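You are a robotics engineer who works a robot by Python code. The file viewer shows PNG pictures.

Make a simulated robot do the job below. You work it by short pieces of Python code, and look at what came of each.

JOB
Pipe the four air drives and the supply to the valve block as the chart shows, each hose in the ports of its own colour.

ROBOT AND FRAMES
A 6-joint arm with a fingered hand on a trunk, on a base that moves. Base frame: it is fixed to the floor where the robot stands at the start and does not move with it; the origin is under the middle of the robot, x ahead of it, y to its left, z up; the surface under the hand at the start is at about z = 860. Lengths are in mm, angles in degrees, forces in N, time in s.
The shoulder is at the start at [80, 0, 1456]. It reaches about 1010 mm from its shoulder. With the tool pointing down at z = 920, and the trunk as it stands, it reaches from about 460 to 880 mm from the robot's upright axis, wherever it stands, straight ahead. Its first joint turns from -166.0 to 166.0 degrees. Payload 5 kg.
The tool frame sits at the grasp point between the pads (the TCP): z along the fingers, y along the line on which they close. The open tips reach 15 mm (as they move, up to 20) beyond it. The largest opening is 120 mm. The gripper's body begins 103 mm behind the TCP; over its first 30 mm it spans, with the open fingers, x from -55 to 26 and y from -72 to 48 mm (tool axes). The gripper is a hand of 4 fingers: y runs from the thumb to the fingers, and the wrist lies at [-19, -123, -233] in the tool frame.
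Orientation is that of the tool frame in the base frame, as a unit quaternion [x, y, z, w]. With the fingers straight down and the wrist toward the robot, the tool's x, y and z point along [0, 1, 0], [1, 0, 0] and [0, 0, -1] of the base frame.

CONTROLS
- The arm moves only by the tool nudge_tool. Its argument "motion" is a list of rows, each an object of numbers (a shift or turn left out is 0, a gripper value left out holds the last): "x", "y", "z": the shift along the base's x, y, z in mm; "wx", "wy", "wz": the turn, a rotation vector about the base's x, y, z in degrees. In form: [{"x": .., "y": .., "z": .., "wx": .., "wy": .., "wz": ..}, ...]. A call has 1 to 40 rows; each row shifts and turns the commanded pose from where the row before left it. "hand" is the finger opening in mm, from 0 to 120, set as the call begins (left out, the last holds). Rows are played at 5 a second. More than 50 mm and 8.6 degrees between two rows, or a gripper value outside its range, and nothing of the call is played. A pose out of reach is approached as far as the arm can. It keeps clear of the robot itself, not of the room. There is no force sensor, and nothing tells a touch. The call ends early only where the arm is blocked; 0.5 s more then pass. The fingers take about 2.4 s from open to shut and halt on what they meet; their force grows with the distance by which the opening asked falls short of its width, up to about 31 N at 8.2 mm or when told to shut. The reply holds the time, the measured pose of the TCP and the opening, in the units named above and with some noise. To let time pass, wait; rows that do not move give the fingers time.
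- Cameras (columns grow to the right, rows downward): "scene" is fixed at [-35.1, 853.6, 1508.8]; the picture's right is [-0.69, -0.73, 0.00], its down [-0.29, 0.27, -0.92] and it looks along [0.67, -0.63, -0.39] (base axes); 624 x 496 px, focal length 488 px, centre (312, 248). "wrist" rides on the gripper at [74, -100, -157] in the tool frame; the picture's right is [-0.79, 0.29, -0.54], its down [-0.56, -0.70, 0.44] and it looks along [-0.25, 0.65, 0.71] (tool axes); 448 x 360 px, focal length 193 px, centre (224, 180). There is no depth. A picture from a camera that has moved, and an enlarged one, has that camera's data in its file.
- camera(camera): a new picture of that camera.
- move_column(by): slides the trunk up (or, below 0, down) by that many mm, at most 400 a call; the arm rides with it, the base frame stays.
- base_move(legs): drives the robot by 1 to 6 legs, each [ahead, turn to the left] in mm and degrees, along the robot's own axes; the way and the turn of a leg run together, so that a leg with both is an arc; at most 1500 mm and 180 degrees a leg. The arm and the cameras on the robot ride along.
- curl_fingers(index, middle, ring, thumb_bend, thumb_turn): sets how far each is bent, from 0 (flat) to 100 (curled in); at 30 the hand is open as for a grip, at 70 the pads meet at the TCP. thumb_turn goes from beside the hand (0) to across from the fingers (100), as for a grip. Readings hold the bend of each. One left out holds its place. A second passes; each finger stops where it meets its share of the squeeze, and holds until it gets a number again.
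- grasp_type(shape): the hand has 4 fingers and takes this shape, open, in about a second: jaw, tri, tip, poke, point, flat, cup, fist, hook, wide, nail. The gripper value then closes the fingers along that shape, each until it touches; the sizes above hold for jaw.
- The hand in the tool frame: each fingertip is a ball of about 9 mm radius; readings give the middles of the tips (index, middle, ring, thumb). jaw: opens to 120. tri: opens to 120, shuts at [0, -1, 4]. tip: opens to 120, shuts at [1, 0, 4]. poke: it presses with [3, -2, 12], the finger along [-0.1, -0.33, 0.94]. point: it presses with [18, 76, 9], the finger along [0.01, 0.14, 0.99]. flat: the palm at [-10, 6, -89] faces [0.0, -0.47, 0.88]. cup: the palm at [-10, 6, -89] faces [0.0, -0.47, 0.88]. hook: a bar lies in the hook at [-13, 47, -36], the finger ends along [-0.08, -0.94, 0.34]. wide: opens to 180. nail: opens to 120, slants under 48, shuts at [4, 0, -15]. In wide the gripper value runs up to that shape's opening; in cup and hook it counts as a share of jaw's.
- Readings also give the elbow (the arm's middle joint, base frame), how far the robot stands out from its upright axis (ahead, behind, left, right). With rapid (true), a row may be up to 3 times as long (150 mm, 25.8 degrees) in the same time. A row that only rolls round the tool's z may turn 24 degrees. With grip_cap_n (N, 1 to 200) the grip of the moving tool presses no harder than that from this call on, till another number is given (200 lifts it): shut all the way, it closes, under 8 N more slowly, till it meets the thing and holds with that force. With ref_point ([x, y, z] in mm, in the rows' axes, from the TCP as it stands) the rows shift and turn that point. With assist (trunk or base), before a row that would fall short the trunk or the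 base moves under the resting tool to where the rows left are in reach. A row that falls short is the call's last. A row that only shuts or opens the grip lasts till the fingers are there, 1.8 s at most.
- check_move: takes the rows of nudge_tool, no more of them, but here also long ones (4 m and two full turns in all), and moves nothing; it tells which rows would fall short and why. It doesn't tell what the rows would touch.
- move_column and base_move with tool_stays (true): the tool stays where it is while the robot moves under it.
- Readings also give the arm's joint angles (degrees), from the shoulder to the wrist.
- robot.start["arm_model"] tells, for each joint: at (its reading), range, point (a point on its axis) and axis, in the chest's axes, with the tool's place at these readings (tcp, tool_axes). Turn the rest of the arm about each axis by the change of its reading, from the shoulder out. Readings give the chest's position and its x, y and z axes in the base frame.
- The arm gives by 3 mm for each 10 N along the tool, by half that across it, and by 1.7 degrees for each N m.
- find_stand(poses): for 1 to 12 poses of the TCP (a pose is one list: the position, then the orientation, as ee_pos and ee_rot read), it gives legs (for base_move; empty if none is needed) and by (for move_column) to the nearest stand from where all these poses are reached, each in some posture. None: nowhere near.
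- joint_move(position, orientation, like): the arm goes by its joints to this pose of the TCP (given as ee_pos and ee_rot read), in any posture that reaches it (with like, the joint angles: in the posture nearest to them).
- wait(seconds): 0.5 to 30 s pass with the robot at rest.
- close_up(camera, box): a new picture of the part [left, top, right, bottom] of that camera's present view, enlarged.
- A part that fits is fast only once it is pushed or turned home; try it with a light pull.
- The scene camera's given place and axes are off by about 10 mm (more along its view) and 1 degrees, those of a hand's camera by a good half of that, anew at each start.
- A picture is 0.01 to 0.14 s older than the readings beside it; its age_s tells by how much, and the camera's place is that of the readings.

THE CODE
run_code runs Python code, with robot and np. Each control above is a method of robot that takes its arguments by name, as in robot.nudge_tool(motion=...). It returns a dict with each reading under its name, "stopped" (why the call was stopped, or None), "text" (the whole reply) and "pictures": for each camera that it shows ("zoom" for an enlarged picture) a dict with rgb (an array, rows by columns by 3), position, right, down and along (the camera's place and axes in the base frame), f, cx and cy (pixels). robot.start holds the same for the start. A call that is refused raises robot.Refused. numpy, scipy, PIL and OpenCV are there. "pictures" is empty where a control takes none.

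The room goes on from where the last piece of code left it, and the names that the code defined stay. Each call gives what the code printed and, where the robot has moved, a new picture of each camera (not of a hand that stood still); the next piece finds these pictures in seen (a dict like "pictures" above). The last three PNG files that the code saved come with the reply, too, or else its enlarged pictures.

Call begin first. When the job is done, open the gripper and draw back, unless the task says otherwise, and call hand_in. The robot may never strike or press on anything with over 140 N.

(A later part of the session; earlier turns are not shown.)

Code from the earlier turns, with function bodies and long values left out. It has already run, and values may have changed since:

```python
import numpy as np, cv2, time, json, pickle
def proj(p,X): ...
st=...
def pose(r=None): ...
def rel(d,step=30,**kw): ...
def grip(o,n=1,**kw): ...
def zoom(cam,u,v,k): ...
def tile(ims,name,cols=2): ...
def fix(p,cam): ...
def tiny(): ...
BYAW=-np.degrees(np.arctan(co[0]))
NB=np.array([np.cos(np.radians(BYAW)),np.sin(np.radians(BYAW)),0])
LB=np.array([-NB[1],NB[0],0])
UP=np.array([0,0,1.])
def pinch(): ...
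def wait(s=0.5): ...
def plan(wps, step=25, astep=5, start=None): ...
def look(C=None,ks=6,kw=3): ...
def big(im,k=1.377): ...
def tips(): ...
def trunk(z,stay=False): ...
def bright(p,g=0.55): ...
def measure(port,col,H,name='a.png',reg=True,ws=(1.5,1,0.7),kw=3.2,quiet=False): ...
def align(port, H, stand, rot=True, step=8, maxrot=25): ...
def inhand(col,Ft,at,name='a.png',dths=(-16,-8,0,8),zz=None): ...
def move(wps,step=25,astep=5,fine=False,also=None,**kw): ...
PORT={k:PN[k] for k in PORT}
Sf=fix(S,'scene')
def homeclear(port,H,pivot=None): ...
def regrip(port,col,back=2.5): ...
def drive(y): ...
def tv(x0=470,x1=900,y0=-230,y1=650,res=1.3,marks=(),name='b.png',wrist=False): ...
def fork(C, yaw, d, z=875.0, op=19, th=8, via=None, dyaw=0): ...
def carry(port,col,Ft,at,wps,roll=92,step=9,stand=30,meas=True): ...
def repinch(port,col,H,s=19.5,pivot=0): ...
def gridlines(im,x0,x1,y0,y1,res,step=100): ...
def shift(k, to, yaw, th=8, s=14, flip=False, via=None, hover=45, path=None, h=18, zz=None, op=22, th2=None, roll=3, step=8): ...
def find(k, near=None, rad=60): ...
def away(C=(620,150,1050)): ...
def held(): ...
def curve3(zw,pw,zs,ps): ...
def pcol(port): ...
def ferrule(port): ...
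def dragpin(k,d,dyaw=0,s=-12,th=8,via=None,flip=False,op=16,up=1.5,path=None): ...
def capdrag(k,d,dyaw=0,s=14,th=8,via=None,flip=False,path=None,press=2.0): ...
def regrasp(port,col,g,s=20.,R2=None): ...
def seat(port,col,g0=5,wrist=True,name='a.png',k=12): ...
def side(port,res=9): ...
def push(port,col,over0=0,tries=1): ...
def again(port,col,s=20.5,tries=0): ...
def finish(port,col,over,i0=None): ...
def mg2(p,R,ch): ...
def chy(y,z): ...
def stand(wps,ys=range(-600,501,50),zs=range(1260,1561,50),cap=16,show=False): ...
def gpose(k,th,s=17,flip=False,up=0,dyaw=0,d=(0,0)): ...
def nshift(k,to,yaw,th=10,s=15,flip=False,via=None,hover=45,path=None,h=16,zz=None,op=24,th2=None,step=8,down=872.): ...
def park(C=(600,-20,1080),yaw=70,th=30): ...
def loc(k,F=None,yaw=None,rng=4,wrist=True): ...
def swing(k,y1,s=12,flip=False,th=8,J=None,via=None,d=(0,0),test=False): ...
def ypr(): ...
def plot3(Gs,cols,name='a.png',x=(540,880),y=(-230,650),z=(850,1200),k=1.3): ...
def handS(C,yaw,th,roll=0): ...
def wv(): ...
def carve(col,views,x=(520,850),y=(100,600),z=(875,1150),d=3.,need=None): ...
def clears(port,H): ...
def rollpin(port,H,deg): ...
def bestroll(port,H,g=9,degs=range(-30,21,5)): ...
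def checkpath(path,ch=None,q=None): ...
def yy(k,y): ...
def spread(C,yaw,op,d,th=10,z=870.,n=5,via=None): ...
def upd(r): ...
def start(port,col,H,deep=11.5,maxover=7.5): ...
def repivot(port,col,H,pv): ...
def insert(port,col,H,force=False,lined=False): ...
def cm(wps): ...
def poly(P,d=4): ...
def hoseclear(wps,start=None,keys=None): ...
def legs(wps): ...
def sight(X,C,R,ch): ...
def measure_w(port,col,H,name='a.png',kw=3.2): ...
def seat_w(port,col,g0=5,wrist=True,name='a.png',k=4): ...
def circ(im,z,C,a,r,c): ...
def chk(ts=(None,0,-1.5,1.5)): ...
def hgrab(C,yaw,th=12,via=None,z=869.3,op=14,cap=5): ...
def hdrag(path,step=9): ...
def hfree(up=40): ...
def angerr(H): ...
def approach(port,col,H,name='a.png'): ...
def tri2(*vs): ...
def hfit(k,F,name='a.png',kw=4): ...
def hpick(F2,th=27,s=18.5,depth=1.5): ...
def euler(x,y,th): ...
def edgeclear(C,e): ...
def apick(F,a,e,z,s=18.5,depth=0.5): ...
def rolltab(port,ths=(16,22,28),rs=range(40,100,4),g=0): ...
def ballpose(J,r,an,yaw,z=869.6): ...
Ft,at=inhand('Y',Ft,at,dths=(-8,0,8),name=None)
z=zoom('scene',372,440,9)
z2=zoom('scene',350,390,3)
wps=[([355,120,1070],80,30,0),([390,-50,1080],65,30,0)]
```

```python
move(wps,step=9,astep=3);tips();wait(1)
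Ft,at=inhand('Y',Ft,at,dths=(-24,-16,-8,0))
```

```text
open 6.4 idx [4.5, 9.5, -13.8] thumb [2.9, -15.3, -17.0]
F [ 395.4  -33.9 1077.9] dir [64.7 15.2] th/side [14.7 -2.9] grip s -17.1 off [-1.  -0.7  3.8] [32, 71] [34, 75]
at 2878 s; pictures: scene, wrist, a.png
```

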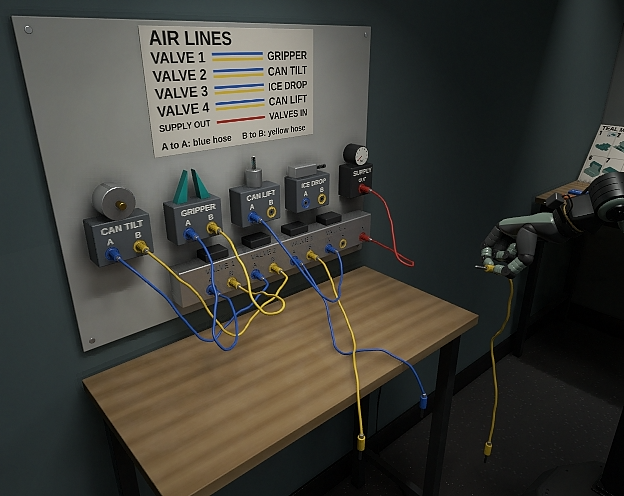

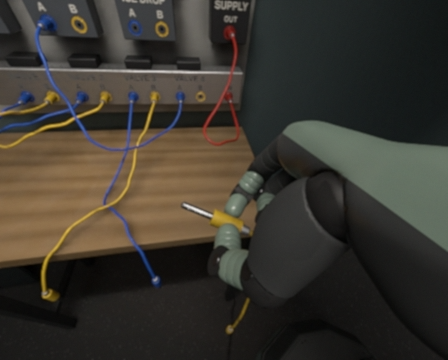

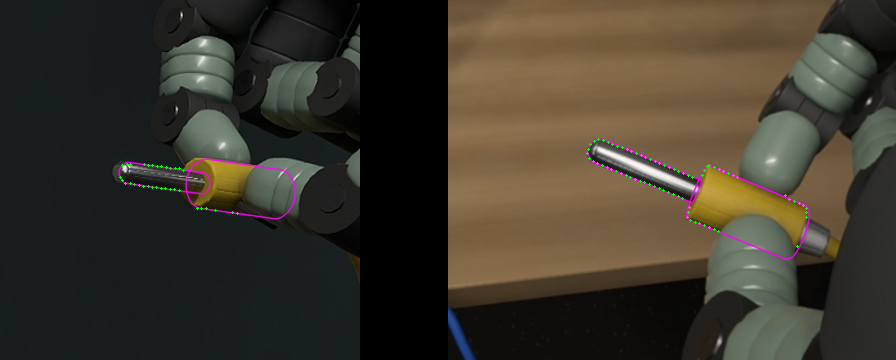

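```python
tiny()
P=PORT['V4B']
for roll in (30,42):
    print(roll,stand([(P-NB*18,BYAW,14,roll),(P-NB*75,BYAW,14,roll),(P-NB*18,BYAW,28,30)],zs=range(1260,1561,25),show=True))
wps=[([490,-50,1085],45,24,12),([570,-20,1080],25,22,22),([650,-5,1075],10,20,30),([710,-5,1060],3,18,35),([760,-22,1025],0,16,38),([762,-55,1005],BYAW,15,40),(P-NB*72,BYAW,14,41)]
legs(wps)
print(stand(wps[1:4],show=True))
```

```text
[(-400, 1335, 5), (-350, 1385, 9), (-300, 1435, 14), (-250, 1460, 16), (-200, 1485, 17), (-150, 1485, 19), (-100, 1485, 20), (-50, 1485, 20), (0, 1460, 18), (50, 1460, 17), (100, 1410, 16), (150, 1360, 13), (200, 1285, 9)]
30 (-250, 1460, 16.6)
[(-450, 1310, 6), (-400, 1385, 11), (-350, 1410, 14), (-300, 1460, 16), (-250, 1460, 17), (-200, 1485, 19), (-150, 1485, 20), (-100, 1485, 19), (-50, 1460, 17), (0, 1460, 16), (50, 1435, 13), (100, 1385, 12), (150, 1310, 6), (-448, 1310, 7)]
42 (-300, 1460, 16.3)
[ 490  -50 1085] (45, 24, 12) {'Y1': 369, 'B2': 412, 'R': 82, 'Y4': 369, 'B1': 475, 'B3': 257}
[ 570  -20 1080] (25, 22, 22) {'Y1': 301, 'B2': 328, 'R': 31, 'Y4': 289, 'B1': 397, 'B3': 190}
[ 650   -5 1075] (10, 20, 30) {'Y1': 267, 'B2': 261, 'R': 18, 'Y4': 219, 'B1': 345, 'B3': 133}
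[ 710   -5 1060] (3, 18, 35) {'Y1': 262, 'B2': 228, 'R': 9, 'Y4': 182, 'B1': 327, 'B3': 87}
[ 760  -22 1025] (0, 16, 38) {'Y1': 265, 'B2': 217, 'R': -4, 'Y4': 166, 'B1': 327, 'B3': 39}
[ 762  -55 1005] (np.float64(-1.7604767376933141), 15, 40) {'Y1': 286, 'B2': 229, 'R': -11, 'Y4': 177, 'B1': 342, 'B3': 40}
[763. -71. 990.] (np.float64(-1.7604767376933141), 14, 41) {'Y1': 309, 'B2': 249, 'R': -18, 'Y4': 196, 'B1': 365, 'B3': 40}
[(-550, 1410, 0), (-500, 1510, 8), (-450, 1560, 13), (-400, 1560, 12), (-350, 1560, 11), (-300, 1560, 11), (-250, 1560, 12), (-200, 1560, 12), (-150, 1560, 12), (-100, 1560, 12), (-50, 1560, 13), (0, 1560, 14), (50, 1560, 15), (100, 1560, 9), (150, 1460, 0), (400, 1360, 6), (-448, 1560, 13)]
(-450, 1560, 13.4)
at 2878 s; pictures: t.png
```

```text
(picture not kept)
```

```python
move([([490,-85,1085],45,28,12),([570,-50,1085],25,27,22)],step=8,astep=3);tips()
drive(-200)
move([([650,-10,1075],10,24,30),([710,-5,1060],3,20,35)],step=7,astep=3);tips()
trunk(1480,True)
Ft,at=inhand('Y',Ft,at,dths=(-16,-8,0,8))
```

```text
open 6.4 idx [4.5, 9.5, -13.8] thumb [2.9, -15.3, -17.0]
base [72.7, -197.3, 1518.8] 86.0 None
open 6.4 idx [4.5, 9.5, -13.8] thumb [2.9, -15.3, -17.0]
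F [ 728.1   -1.9 1056.5] dir [-1.4  5.3] th/side [13.2 -2.2] grip s -16.6 off [-1.1 -0.5  4.7] [55, 62] [56, 68]
at 2900 s; pictures: scene, wrist, a.png
```

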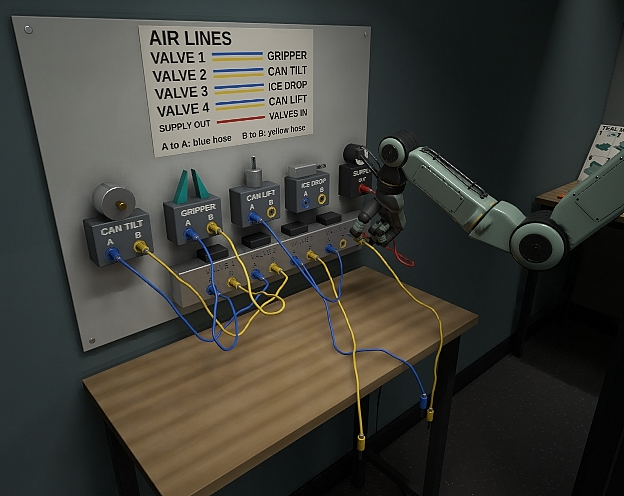

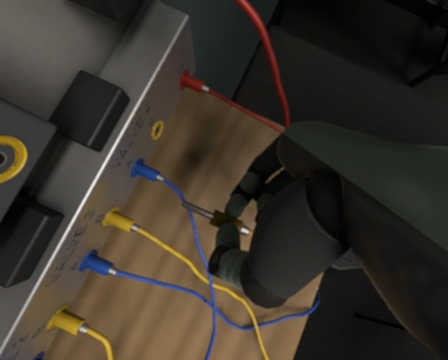

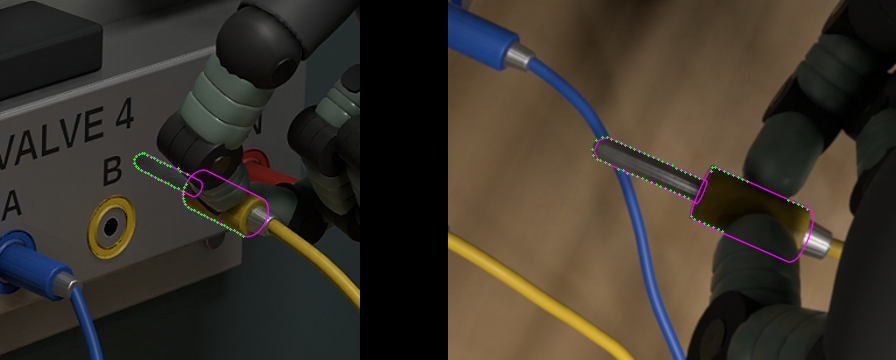

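```python
wps=[([758,-22,1027],0,16,35),([761,-55,1006],BYAW,14,35),(P-NB*72,BYAW,13.5,35)]
print(checkpath(plan(wps)))
move(wps,step=7,astep=3);tips()
H=measure('V4B','Y',dict(F=Ft,a=at,d=np.zeros(3)),dths=(-4,0,4))
clears('V4B',H);print(bestroll('V4B',H,11,range(-12,5,2)))
```

```text
{'m': 10.0, 'j': 6.1, 'cz': 97, 'cx': 19, 'q': array([  76.2,   32.6,   84.8,   -7.6, -105. ,  108.5])}
open 5.2 idx [4.8, 10.4, -13.9] thumb [1.9, -15.4, -17.2]
V4B tip(n,l,z) [-24.8  -0.4  -3.2] dir [-1.7  1.8] th/side [11.  -2.1] s -18.4 off [-1.2  0.2  6.3] d [-0.4 -1.2 -0.1] hole True True [34, 67] [35, 73]
[(19, 0, 27), (12, 0, 20), (0, 0, 8)] [(0, 0.0), (4, -1.2), (8, -1.9), (12, 1.7), (16, 9.8)] [ 82.8  37.7  66.7  -5.4 -95.6 104. ]
[(-12, -2), (-10, 2), (-8, 5), (-6, 9), (-4, 13), (-2, 7), (0, 0), (2, -7), (4, -13)]
at 2906 s; pictures: scene, wrist, a.png
```

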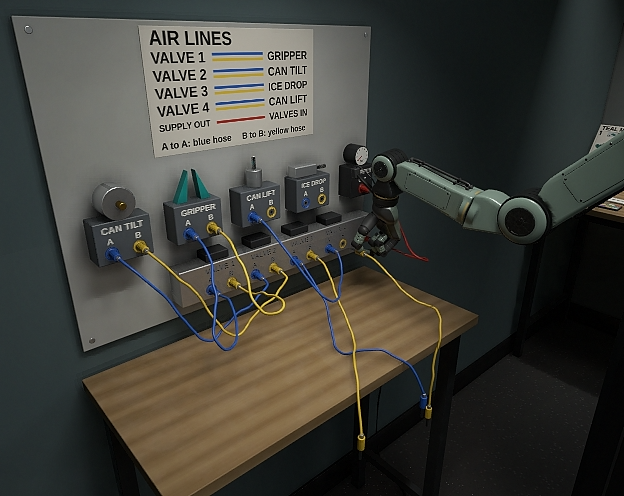

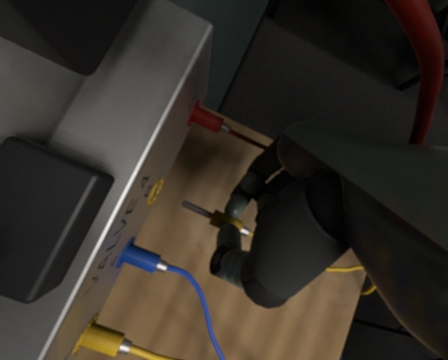

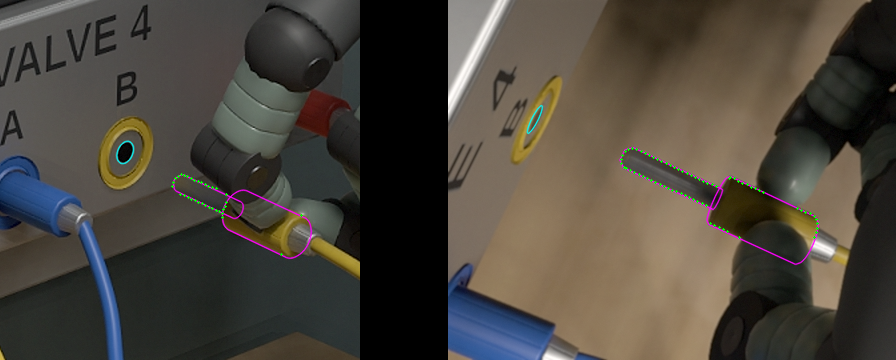

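```python
align('V4B',H,20);print(bestroll('V4B',H,11,range(-10,3,1)))
rollpin('V4B',H,-4)
H=measure('V4B','Y',H,dths=(-4,0,4),name=None);print(bestroll('V4B',H,11,range(-4,5,1)))
H=approach('V4B','Y',H);clears('V4B',H);print(bestroll('V4B',H,11,range(-4,5,1)))
```

```text
[(-10, -2), (-9, 0), (-8, 2), (-7, 4), (-6, 7), (-5, 8), (-4, 8), (-3, 8), (-2, 6), (-1, 3), (0, 0), (1, -4), (2, -7)]
V4B tip(n,l,z) [-19.6   1.1   0.9] dir [-0.   0.4] th/side [10.7 -2.4] s -17.4 off [-1.4 -0.4  7.5] d [-0.5 -1.4 -0.1] hole True True [39, 64] [42, 66]
[(-4, 1), (-3, 4), (-2, 6), (-1, 9), (0, 12), (1, 10), (2, 6), (3, 3), (4, 0)]
V4B tip(n,l,z) [-2.8 -1.7 -0.3] dir [-0.4 -0.7] th/side [10.5 -2.2] s -18.3 off [-1.1 -0.4  5.6] d [-0.3 -0.2 -0.1] hole True False [41, 63] [45, 67]
V4B tip(n,l,z) [-2.9  1.4  0.7] dir [-0.2 -0.5] th/side [10.5 -2.4] s -18.6 off [-1.2  0.7  6.7] d [-0.3 -0.2 -0.1] hole True False [42, 65] [48, 67]
V4B tip(n,l,z) [-1.7 -1.1 -0.8] dir [-0.2 -0.4] th/side [10.4 -2.5] s -18.4 off [-1.   1.8  5.9] d [-0.3 -0.2 -0.1] hole True False [40, 67] [44, 70]
V4B tip(n,l,z) [-2.1  1.5 -0.7] dir [-0.2 -0.4] th/side [10.4 -2.4] s -17.8 off [-1.2  0.7  6.9] d [-0.3 -0.2 -0.1] hole True False [47, 66] [48, 68]
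V4B tip(n,l,z) [-3.9 -1.6 -0.5] dir [-1.2 -1.1] th/side [10.5 -1.2] s -17.6 off [-1.1  1.7  5.9] d [-0.3 -0.2 -0.1] hole True False [35, 67] [37, 70]
clear (-3.4, 5.8)
[(19, 13, 26), (12, 10, 19), (0, -2, 7)] [(0, -3.4), (4, 7.7), (8, 11.2), (12, 10.9), (16, 13.4)] [ 81.9  44.5  55.5  -8.8 -94.4 102.9]
[(-4, 3), (-3, 5), (-2, 7), (-1, 9), (0, 9), (1, 9), (2, 6), (3, 3), (4, 0)]
at 2923 s; pictures: scene, wrist, a.png
```

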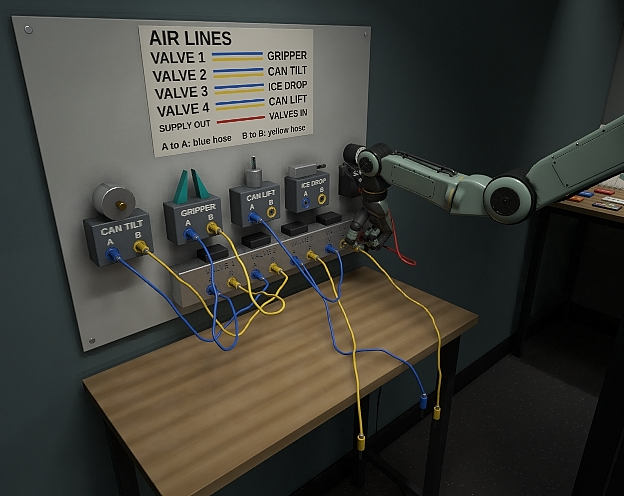

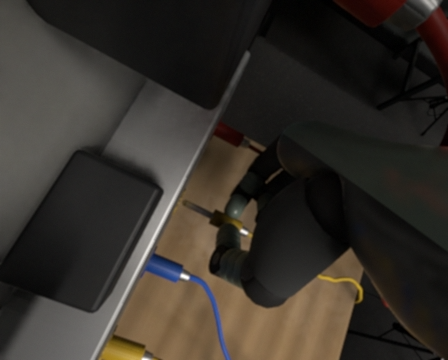

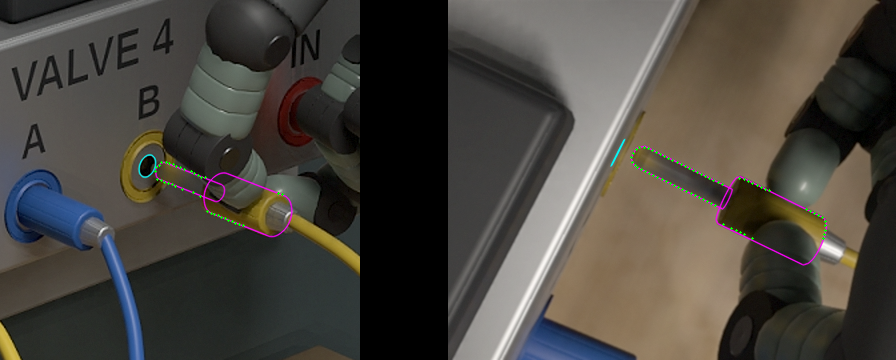

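```python
def fine(port,col,H,n=4,gain=0.55,tol=0.6,name='a.png'):
    for i in range(n):
        T=H['T']
        if np.hypot(T[1],T[2])<tol: break
        rel(-gain*(LB*T[1]+UP*T[2])+NB*0.5*(-2.2-T[0]));wait()
        H=measure(port,col,H,dths=(0,),name=None)
    if name: tile(st.ims,name)
    return H
H=fine('V4B','Y',H)
```

```text
V4B tip(n,l,z) [-2.5 -0.4 -0.9] dir [-1.8 -1.9] th/side [10.9 -0.3] s -18.9 off [-1.2 -0.4  6.4] d [-0.3 -0.2 -0.1] hole True False [43, 63] [49, 64]
V4B tip(n,l,z) [-2.6  0.3 -0.3] dir [-1. -1.] th/side [10.5 -1.5] s -18.7 off [-1.2 -0.3  6.6] d [-0.3 -0.2 -0.1] hole True False [43, 66] [46, 67]
at 2927 s; pictures: scene, wrist, a.png
```

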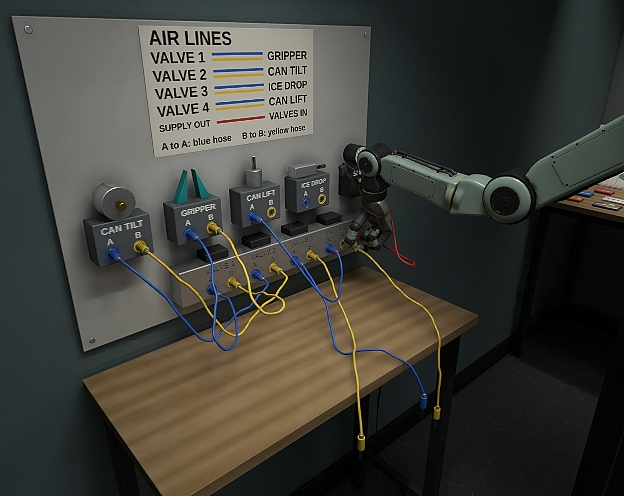

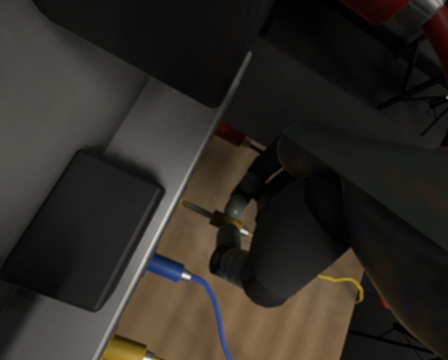

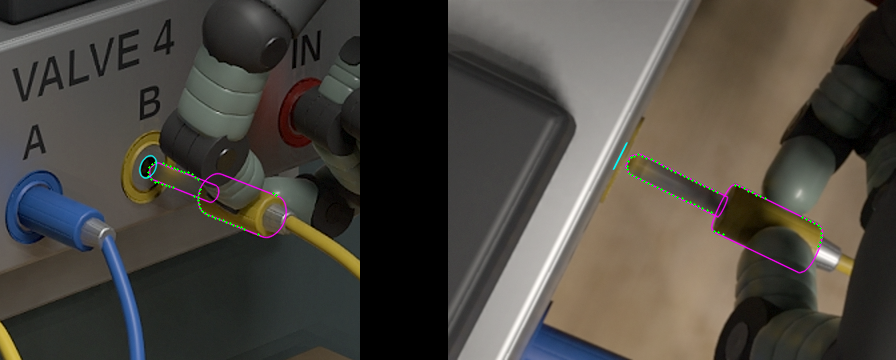

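```python
st.rop=23
start('V4B','Y',H)
repivot('V4B','Y',H,16)
tile(st.ims,'a.png')
```

```text
out 19.7 q3.7 pn -37.8; out 15.6 q3.6 pn -31.5; out 12.1 q3.6 pn -29.4; over 1.6 open 3.2 idx [5.5, 11.1, -13.2] thumb [2.0, -15.2, -17.9]
out 12.1 q3.6 pn -27.9; in port: gap 11.2 dir [-0.8  0.4] [27, 39]
open 3.4 idx [5.0, 8.1, -14.0] thumb [3.1, -18.2, -17.1]
out 12.6 q3.6 pn -32.2;
at 2945 s; pictures: scene, wrist, a.png
```

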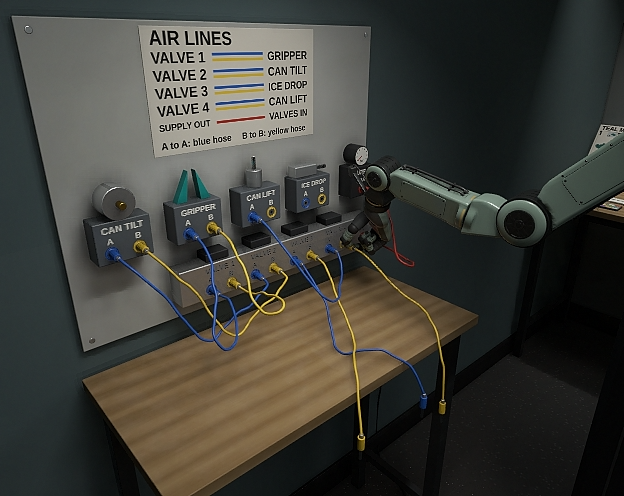

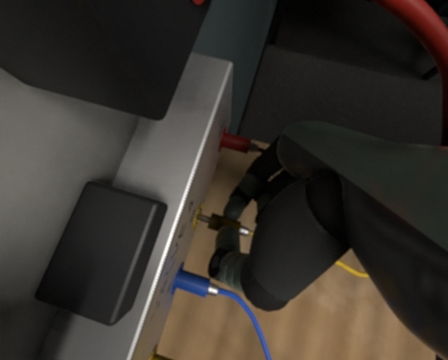

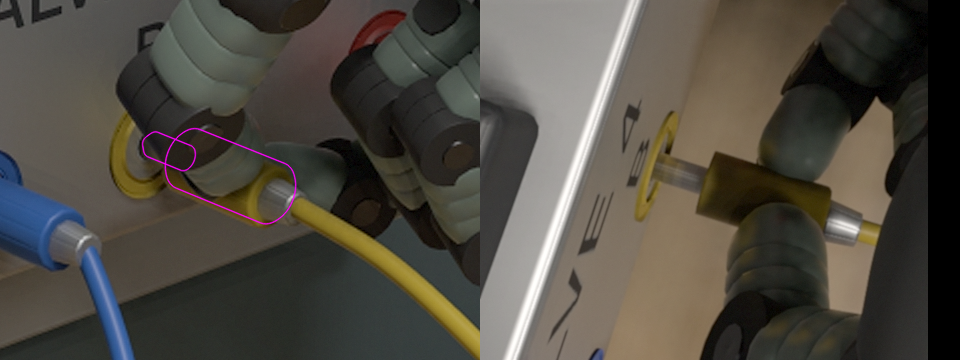

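```python
push('V4B','Y')
```

```text
clearance at home: camera 12 fingers 10
out 11.3 q3.5 pn -29.2; out 5.5 q3.6 pn -22.0; out 1.1 q3.5 pn -17.2; out 0.9 q3.6 pn -16.9; over 13.6
out 0.4 q3.6 pn -19.9; out 0.3 q3.6 pn -52.2; DONE ['IN', 'SO', 'V1A', 'V1B', 'GB', 'V2A', 'TA', 'V2B', 'TB', 'GA', 'V3A', 'V3B', 'V4A', 'LA', 'V4B']
at 2963 s; pictures: scene, wrist, a.png
```

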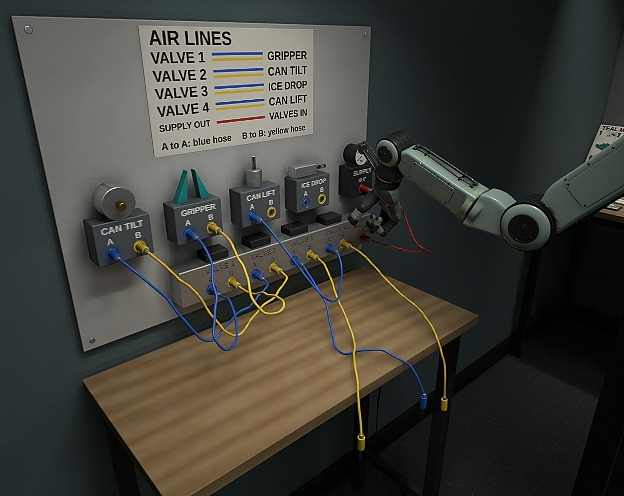

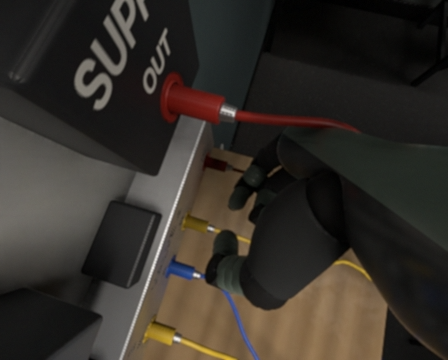

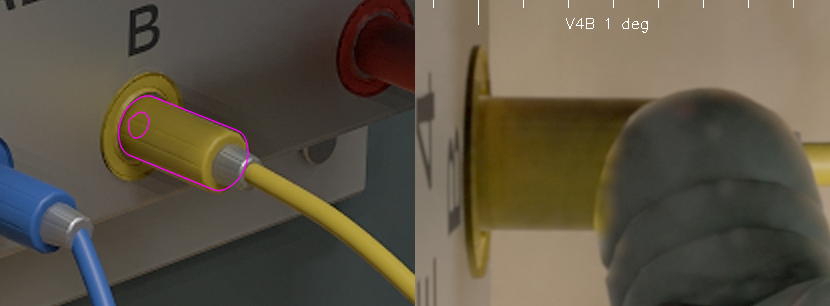

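```python
print(pinch(),ypr())
wps=[([772,-45,1056],0,32,33),([750,20,1075],2,33,40),([650,50,1100],15,33,38),([520,40,1090],45,30,15)]
print(checkpath(plan(wps)))
move(wps,step=15,astep=5)
move([([420,-90,1010],75,25,0)],step=30,astep=6);wait(1)
vs=[fix(zoom('scene',*proj(Sf,[450,20,770]),5),'scene'),None];W=wv();vs[1]=fix(zoom('wrist',*proj(W,[450,20,770]),3),'wrist')
tile([bright(vs[0],0.7),big(bright(vs[1],0.7))],'a.png')
```

```text
[ 782.8  -84.7 1053.9] [-1.  26.4 31. ]
{'m': 6.1, 'j': 4.8, 'cz': 163, 'cx': 50, 'q': array([  67.7,   15.5,  118.5,  -10.3, -108.9,   97. ])}
at 2973 s; pictures: scene, wrist, a.png
```

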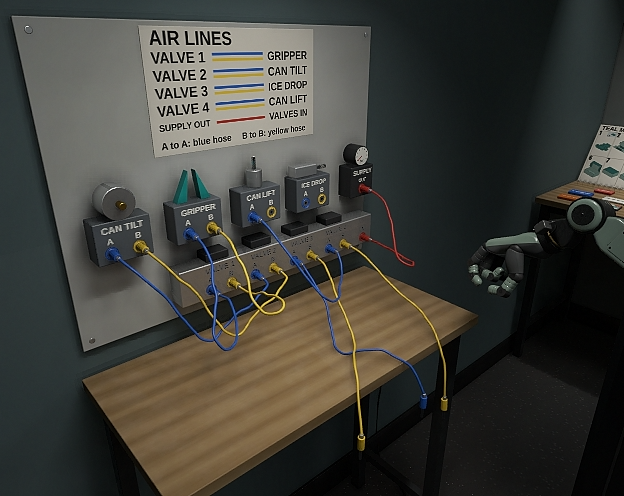

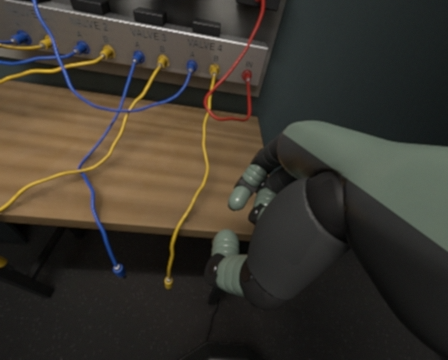

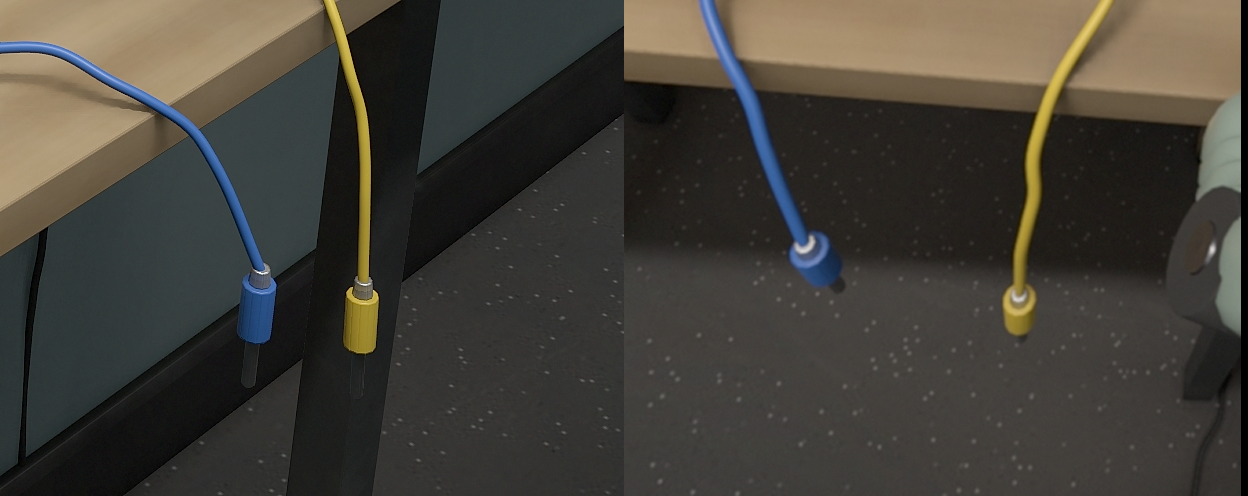

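```python
k=1.377
print('B4b',tri2((vs[0],(262,268)),(vs[1],((805-624)/k,244/k))))
T,e=tri2((vs[0],(364,282)),(vs[1],((1019-624)/k,294/k)));print('Y2b',T,e)
rolltab('LB');rolltab('IA');rolltab('IB')
```

```text
B4b (array([445.2,  67.6, 787.7]), [0.6, 0.6])
Y2b [441.6 -17.  734.5] [0.4, 0.4]
16 [(40, 14), (44, 14), (48, 14), (52, 14), (56, 14), (60, 14), (64, 14), (68, 14), (72, 14), (76, 14), (80, 14), (84, 5), (88, -4), (92, -15), (96, -26)]
22 [(40, 31), (44, 31), (48, 31), (52, 31), (56, 31), (60, 31), (64, 31), (68, 31), (72, 31), (76, 26), (80, 17), (84, 7), (88, -1), (92, -9), (96, -9)]
28 [(40, 47), (44, 48), (48, 48), (52, 48), (56, 48), (60, 48), (64, 48), (68, 48), (72, 40), (76, 33), (80, 25), (84, 17), (88, 11), (92, 7), (96, 7)]
16 [(40, 14), (44, 14), (48, 14), (52, 14), (56, 14), (60, 14), (64, 14), (68, 14), (72, 14), (76, 14), (80, 14), (84, 4), (88, -2), (92, -10), (96, -16)]
22 [(40, 31), (44, 31), (48, 31), (52, 31), (56, 31), (60, 31), (64, 31), (68, 31), (72, 31), (76, 25), (80, 13), (84, 2), (88, -5), (92, -12), (96, -17)]
28 [(40, 48), (44, 48), (48, 48), (52, 48), (56, 48), (60, 48), (64, 48), (68, 48), (72, 41), (76, 29), (80, 17), (84, 8), (88, 3), (92, 0), (96, 0)]
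16 [(40, 14), (44, 14), (48, 14), (52, 14), (56, 14), (60, 14), (64, 14), (68, 14), (72, 8), (76, 0), (80, -9), (84, -19), (88, -29), (92, -34), (96, -29)]
22 [(40, 31), (44, 31), (48, 31), (52, 31), (56, 31), (60, 31), (64, 28), (68, 18), (72, 9), (76, 0), (80, -8), (84, -17), (88, -17), (92, -17), (96, -17)]
28 [(40, 48), (44, 48), (48, 48), (52, 48), (56, 48), (60, 42), (64, 32), (68, 22), (72, 15), (76, 8), (80, 2), (84, 0), (88, 0), (92, 0), (96, 0)]
at 2973 s; pictures: none, as the robot has not moved
```

```python
def hoverh(T,k,by):
    C=T+[0,0,-18]
    drive(by)
    move([([380,T[1],960],130,0,0),([350,T[1],860],178,-35,0)],step=30,astep=7)
    trunk(1280 if T[2]<760 else 1320,True)
    move([(C+[-60,0,8],178,-59,0)],step=20,astep=5);wait(1)
    return hfit(k,T+[0,0,-36.5])
F2,a2=hoverh(T,'Y2b',-480)
```

```text
base [53.2, -479.9, 1483.3] 86.1 None
Y2b [439.  -14.9 699.9] [-0.03, -0.0, -1.0] [54, 28] [66, 32] 0.82
at 2993 s; pictures: scene, wrist, a.png
```

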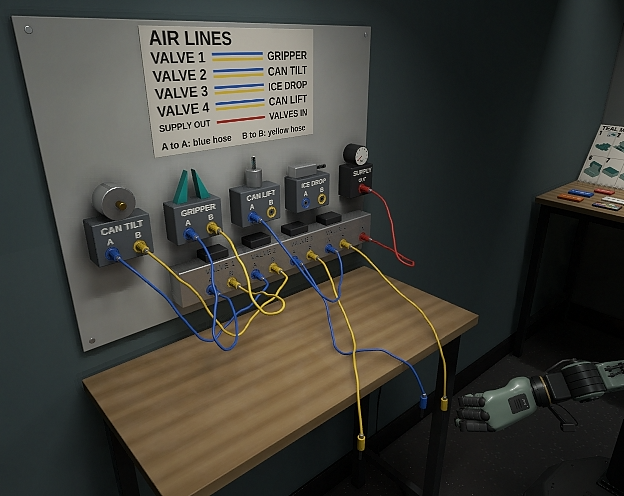

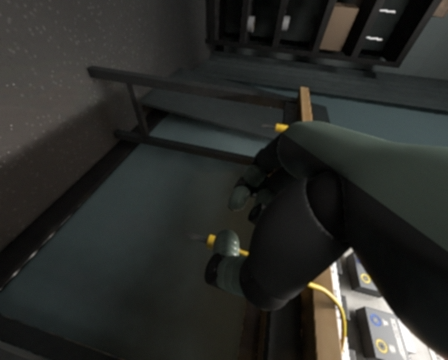

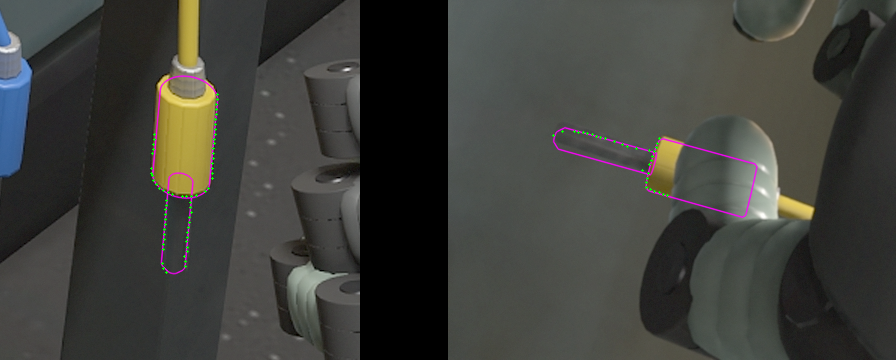

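```python
rel([0,0,22],step=8);wait(1)
F2,a2=hfit('Y2b',F2)
```

```text
Y2b [439.4 -15.7 699.2] [-0.03, -0.0, -1.0] [49, 44] [58, 51] 1.67
at 2995 s; pictures: scene, wrist, a.png
```

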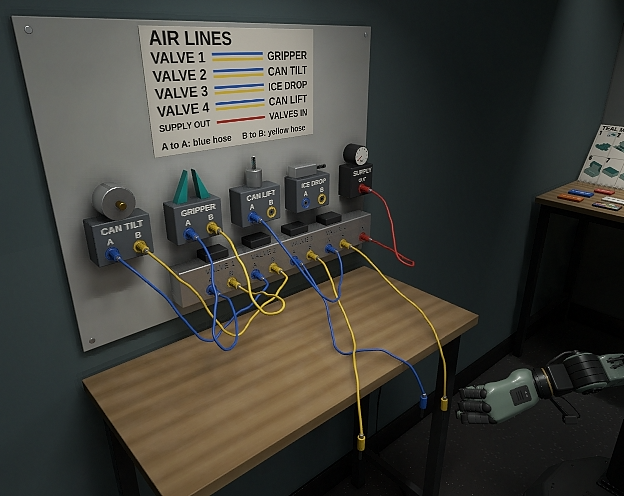

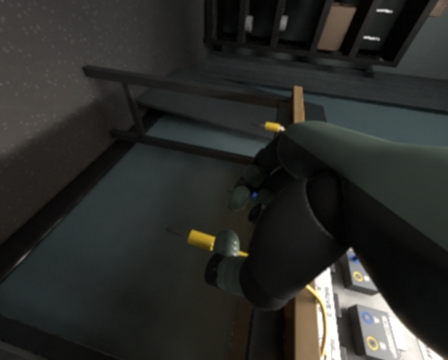

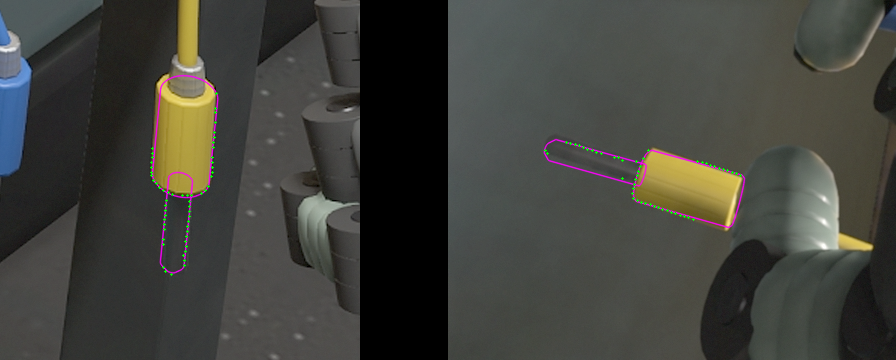

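```python
def hgo(F2,a2,dx=1.0,s=19.5):
    C=F2-a2*s+[dx,0,0];grip(24,2)
    rel(C+[-35,0,0]-pinch(),step=10);rel([19,0,0],step=8);wait();d=C-pinch();rel([0,d[1],d[2]]);rel([d[0],0,0],step=3);wait();print('err',pinch()-C,end=' ')
    p,R=pose();at=R.inv().apply([0,0,-1.]);Ft=R.inv().apply(F2+[2,0,0]-p)
    grip(0,3,grip_cap_n=6);tips();grip(0,3,grip_cap_n=31);wait();tips()
    zs=look(None,7,3.5);tile([bright(zs[0],0.6),bright(zs[1],0.6)],'a.png')
    return Ft,at
Ft,at=hgo(F2,a2)
```

```text
err [0.8 0.6 0.4] open 9.6 idx [5.1, 12.6, -14.4] thumb [3.4, -18.2, -17.1]
open 6.4 idx [4.4, 10.7, -14.5] thumb [1.7, -15.8, -16.7]
at 3005 s; pictures: scene, wrist, a.png
```

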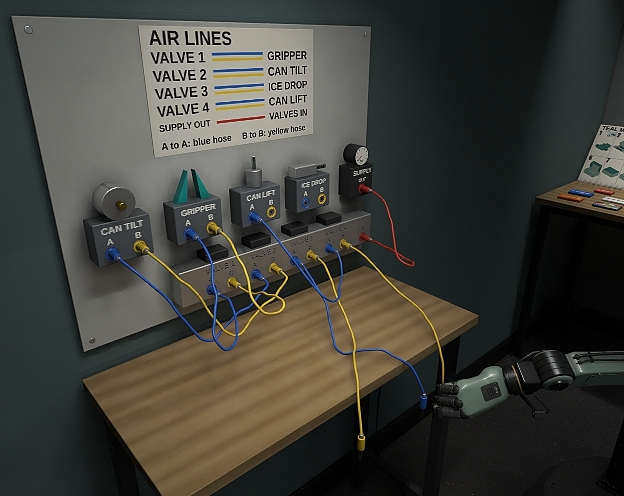

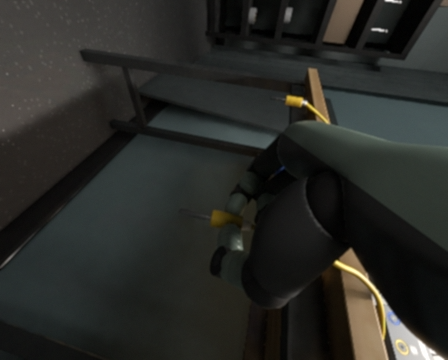

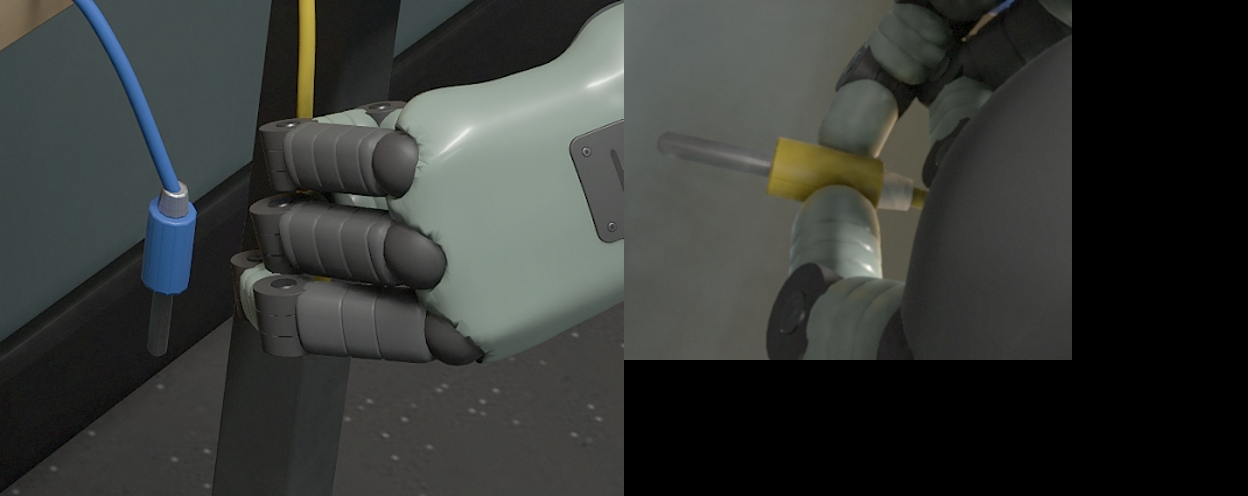

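```python
move([([415,-28,765],178,-48,0)],step=9,astep=3)
trunk(1380,True)
move([([390,-28,850],178,-22,0)],step=9,astep=3);tips()
trunk(1520,True)
move([([410,-15,940],170,10,0),([445,30,1020],130,28,0)],step=9,astep=3);tips()
Ft,at=inhand('Y',Ft,at,dths=(-8,0,8))
P=PORT['LB']
print(stand([(P-NB*18,BYAW,22,66),(P-NB*80,BYAW,22,66),(P-NB*18,BYAW,30,66)],zs=range(1260,1561,25),show=True))
```

```text
open 6.3 idx [6.1, 10.8, -15.2] thumb [3.3, -16.0, -17.1]
open 6.3 idx [5.5, 10.8, -15.3] thumb [3.2, -15.6, -17.7]
F [ 432.5   43.2 1019.1] dir [132.4   3.2] th/side [24.6 -5.4] grip s -18.8 off [-0.5  1.5  1.4] [34, 75] [36, 79]
[(-350, 1335, 12), (-300, 1435, 21), (-250, 1510, 24), (-200, 1535, 26), (-150, 1560, 26), (-100, 1560, 23), (-50, 1560, 21), (0, 1560, 18), (50, 1560, 17), (100, 1560, 15), (150, 1560, 14), (200, 1560, 13), (250, 1560, 12), (300, 1510, 6), (350, 1485, 7), (400, 1385, 0)]
(-300, 1435, 21.9)
at 3024 s; pictures: scene, wrist, a.png
```

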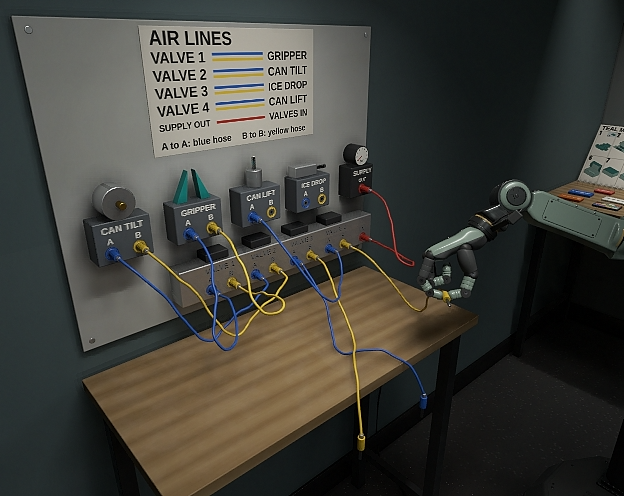

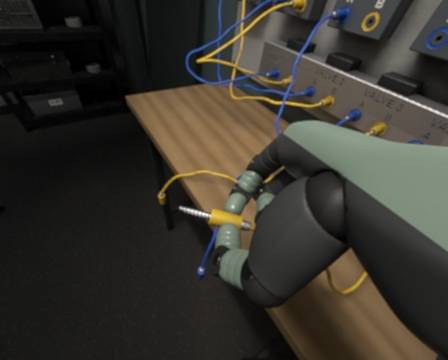

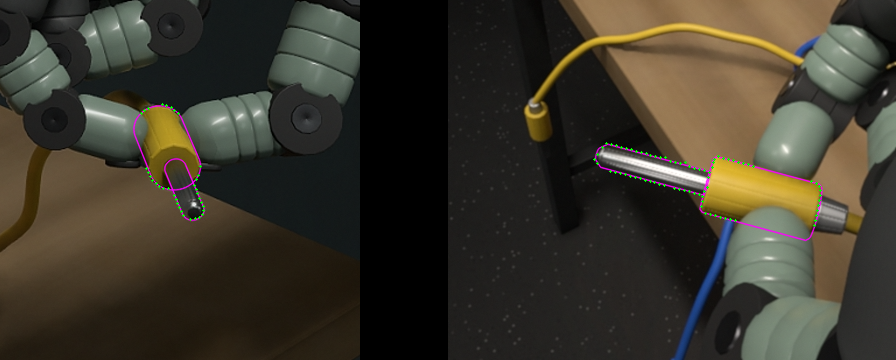

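```python
move([([500,50,1060],80,28,5),([570,80,1085],45,30,30)],step=9,astep=3);tips()
drive(-210)
wps=[([670,135,1130],14,27,60),(P-NB*75,BYAW,24,68)]
legs(wps);print(checkpath(plan(wps)))
move(wps,step=9,astep=3);tips()
H=measure('LB','Y',dict(F=Ft,a=at,d=np.zeros(3)),dths=(-8,0,8))
```

```text
open 6.4 idx [4.7, 10.5, -14.9] thumb [3.2, -15.6, -17.7]
base [70.7, -220.7, 1522.8] 86.1 None
[ 670  135 1130] (14, 27, 60) {'Y1': 187, 'B2': 192, 'R': 79, 'Y4': 159, 'B1': 247, 'B3': 89}
[ 768.  169. 1135.] (np.float64(-1.7604767376933141), 24, 68) {'Y1': 140, 'B2': 132, 'R': 143, 'Y4': 109, 'B1': 194, 'B3': 44}
{'m': 9.1, 'j': 4.6, 'cz': 197, 'cx': 65, 'q': array([  67. ,   20.6,  105.2,    5.1, -105.9,  101.2])}
open 5.9 idx [6.2, 10.8, -15.1] thumb [2.3, -16.5, -16.8]
LB tip(n,l,z) [-26.4   1.1   3.5] dir [2.3 4.8] th/side [24.  -8.1] s -19.3 off [-0.1  0.9  0.4] d [-0.3 -0.1 -0.3] hole True True [51, 73] [52, 79]
at 3045 s; pictures: scene, wrist, a.png
```

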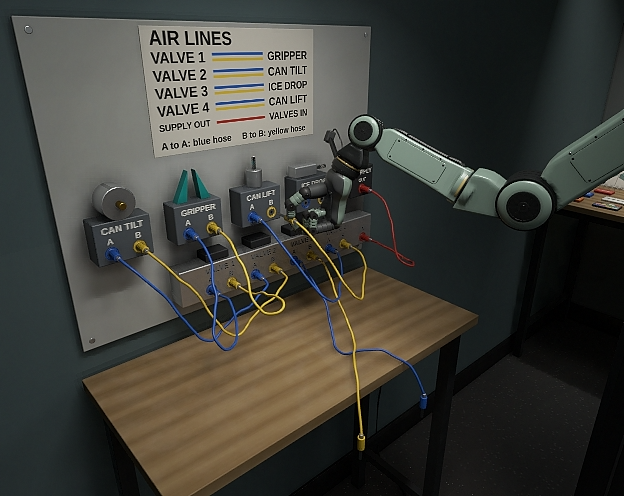

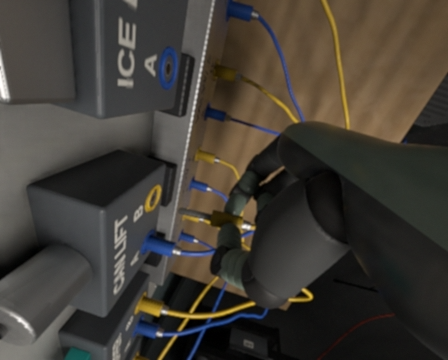

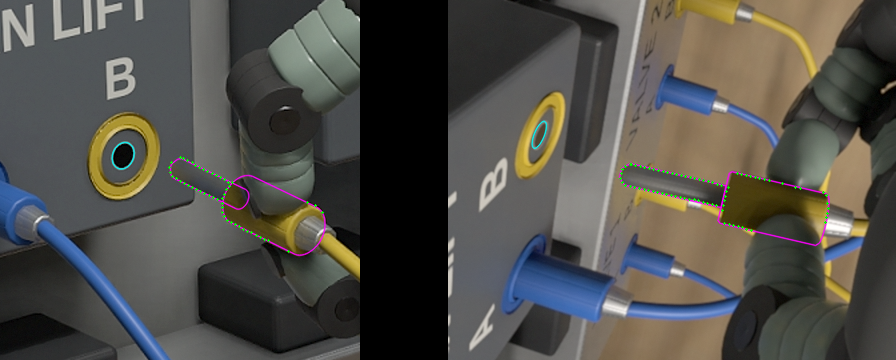

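```python
def lineup(port,col,H):
    align(port,H,15);H=measure(port,col,H,dths=(-4,0,4),name=None)
    align(port,H,3.5);H=measure(port,col,H,dths=(0,),name=None)
    if angerr(H)>1.8: align(port,H,3);H=measure(port,col,H,dths=(0,),name=None)
    H=fine(port,col,H);clears(port,H);print('ang %.1f'%angerr(H));return H
H=lineup('LB','Y',H)
```

```text
LB tip(n,l,z) [-15.6   0.5  -0.4] dir [-0.2  0.2] th/side [23.8 -8.2] s -18.9 off [-1.3 -0.6  2.8] d [-0.6 -0.6 -0.7] hole True True [50, 72] [51, 82]
LB tip(n,l,z) [-3.8 -0.1 -0.5] dir [-0.2 -0. ] th/side [23.9 -8. ] s -20.4 off [-0.3  0.9  1. ] d [-0.6  0.2 -0.1] hole True True [46, 72] [47, 75]
[(19, 48, 25), (12, 42, 18), (0, 30, 6)] [(0, 36.3), (4, 47.7), (8, 53.2), (12, 59.1), (16, 65.8)] [ 69.   44.5  64.6  18.7 -86.8 136.2]
ang 0.2
at 3048 s; pictures: scene, wrist, a.png
```

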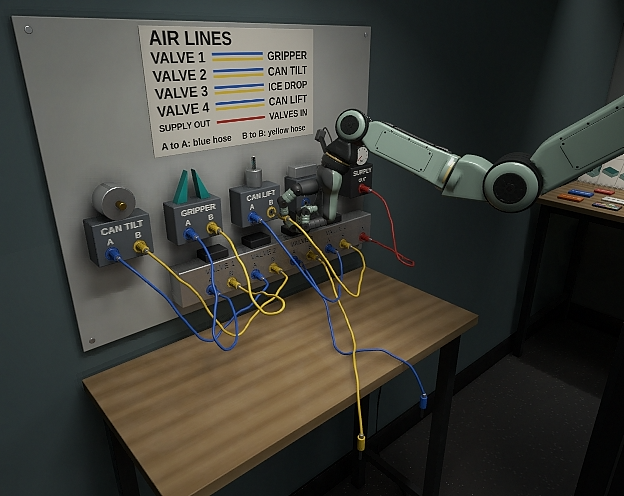

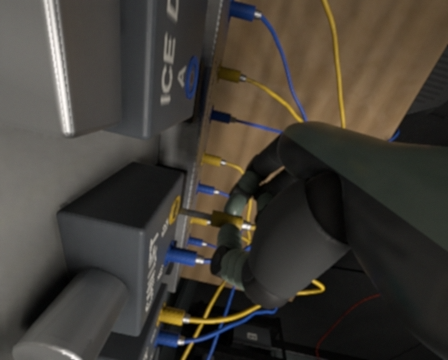

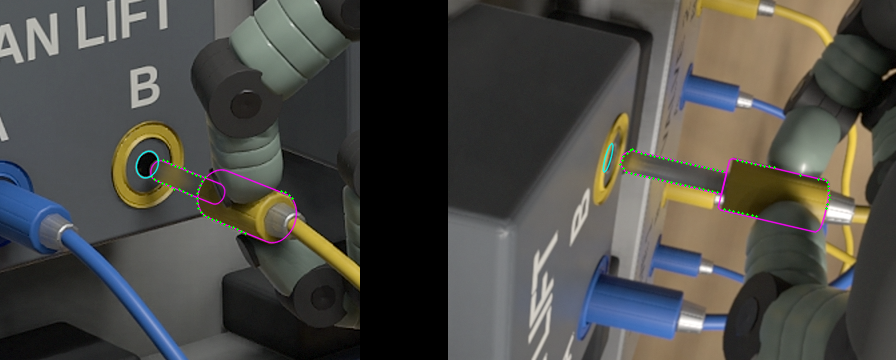

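```python
st.rop=28
insert('LB','Y',H,lined=True)
```

```text
out 22.9 q3.6 pn -39.3; out 19.1 q3.6 pn -34.3; out 13.2 q3.6 pn -30.2; over 4.7 open 6.0 idx [6.4, 10.8, -15.3] thumb [1.0, -14.2, -17.3]
clearance at home: camera 27 fingers 3
out 2.4 q3.6 pn -18.5; out 1.3 q3.7 pn -17.0; out 1.4 q3.7 pn -15.7; over 12.7
out 1.3 q3.7 pn -14.2; clearance at home: camera 28 fingers 3
out 0.9 q3.7 pn -17.0; out 0.8 q3.7 pn -15.5; over 11.7
out 0.3 q3.6 pn -19.7; out 0.6 q3.7 pn -52.7; DONE ['IN', 'SO', 'V1A', 'V1B', 'GB', 'V2A', 'TA', 'V2B', 'TB', 'GA', 'V3A', 'V3B', 'V4A', 'LA', 'V4B', 'LB']
at 3082 s; pictures: scene, wrist, a.png
```

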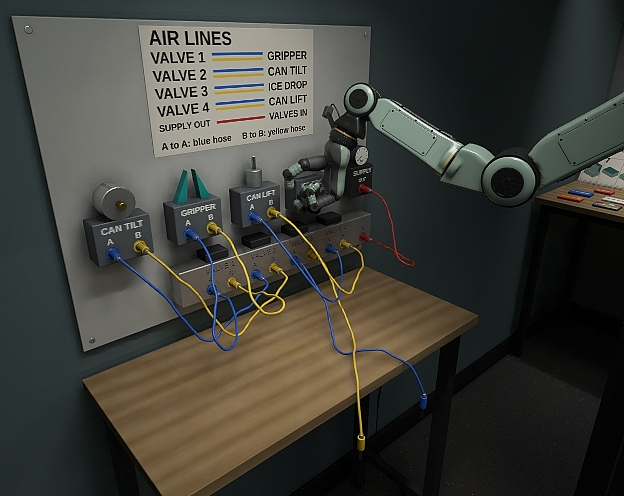

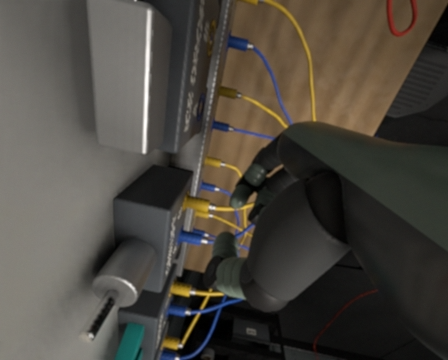

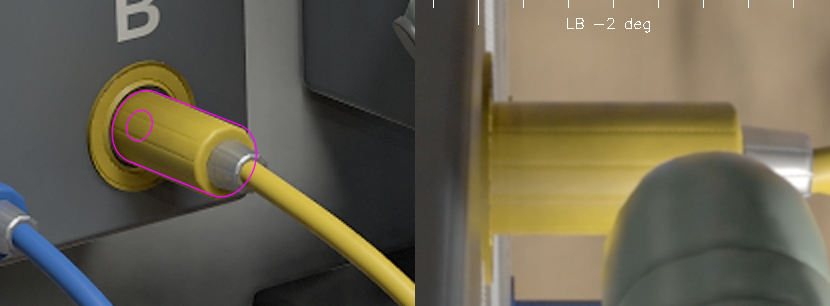

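```python
wps=[([700,130,1175],3,32,68),([600,120,1135],25,38,50),([510,150,1050],60,32,10),([420,190,1010],80,25,0)]
print(checkpath(plan(wps)))
move(wps,step=25,astep=6);wait(1)
vs=[fix(zoom('scene',361,440,6),'scene'),None];W=wv();vs[1]=fix(zoom('wrist',*proj(W,[440,280,780]),3),'wrist')
tile([bright(vs[0],0.7),big(bright(vs[1],0.7))],'a.png')
```

```text
{'m': 11.6, 'j': 5.6, 'cz': 143, 'cx': 57, 'q': array([  64.8,   19.4,  110.9,    7.4, -103.4,  122.3])}
at 3089 s; pictures: scene, wrist, a.png
```

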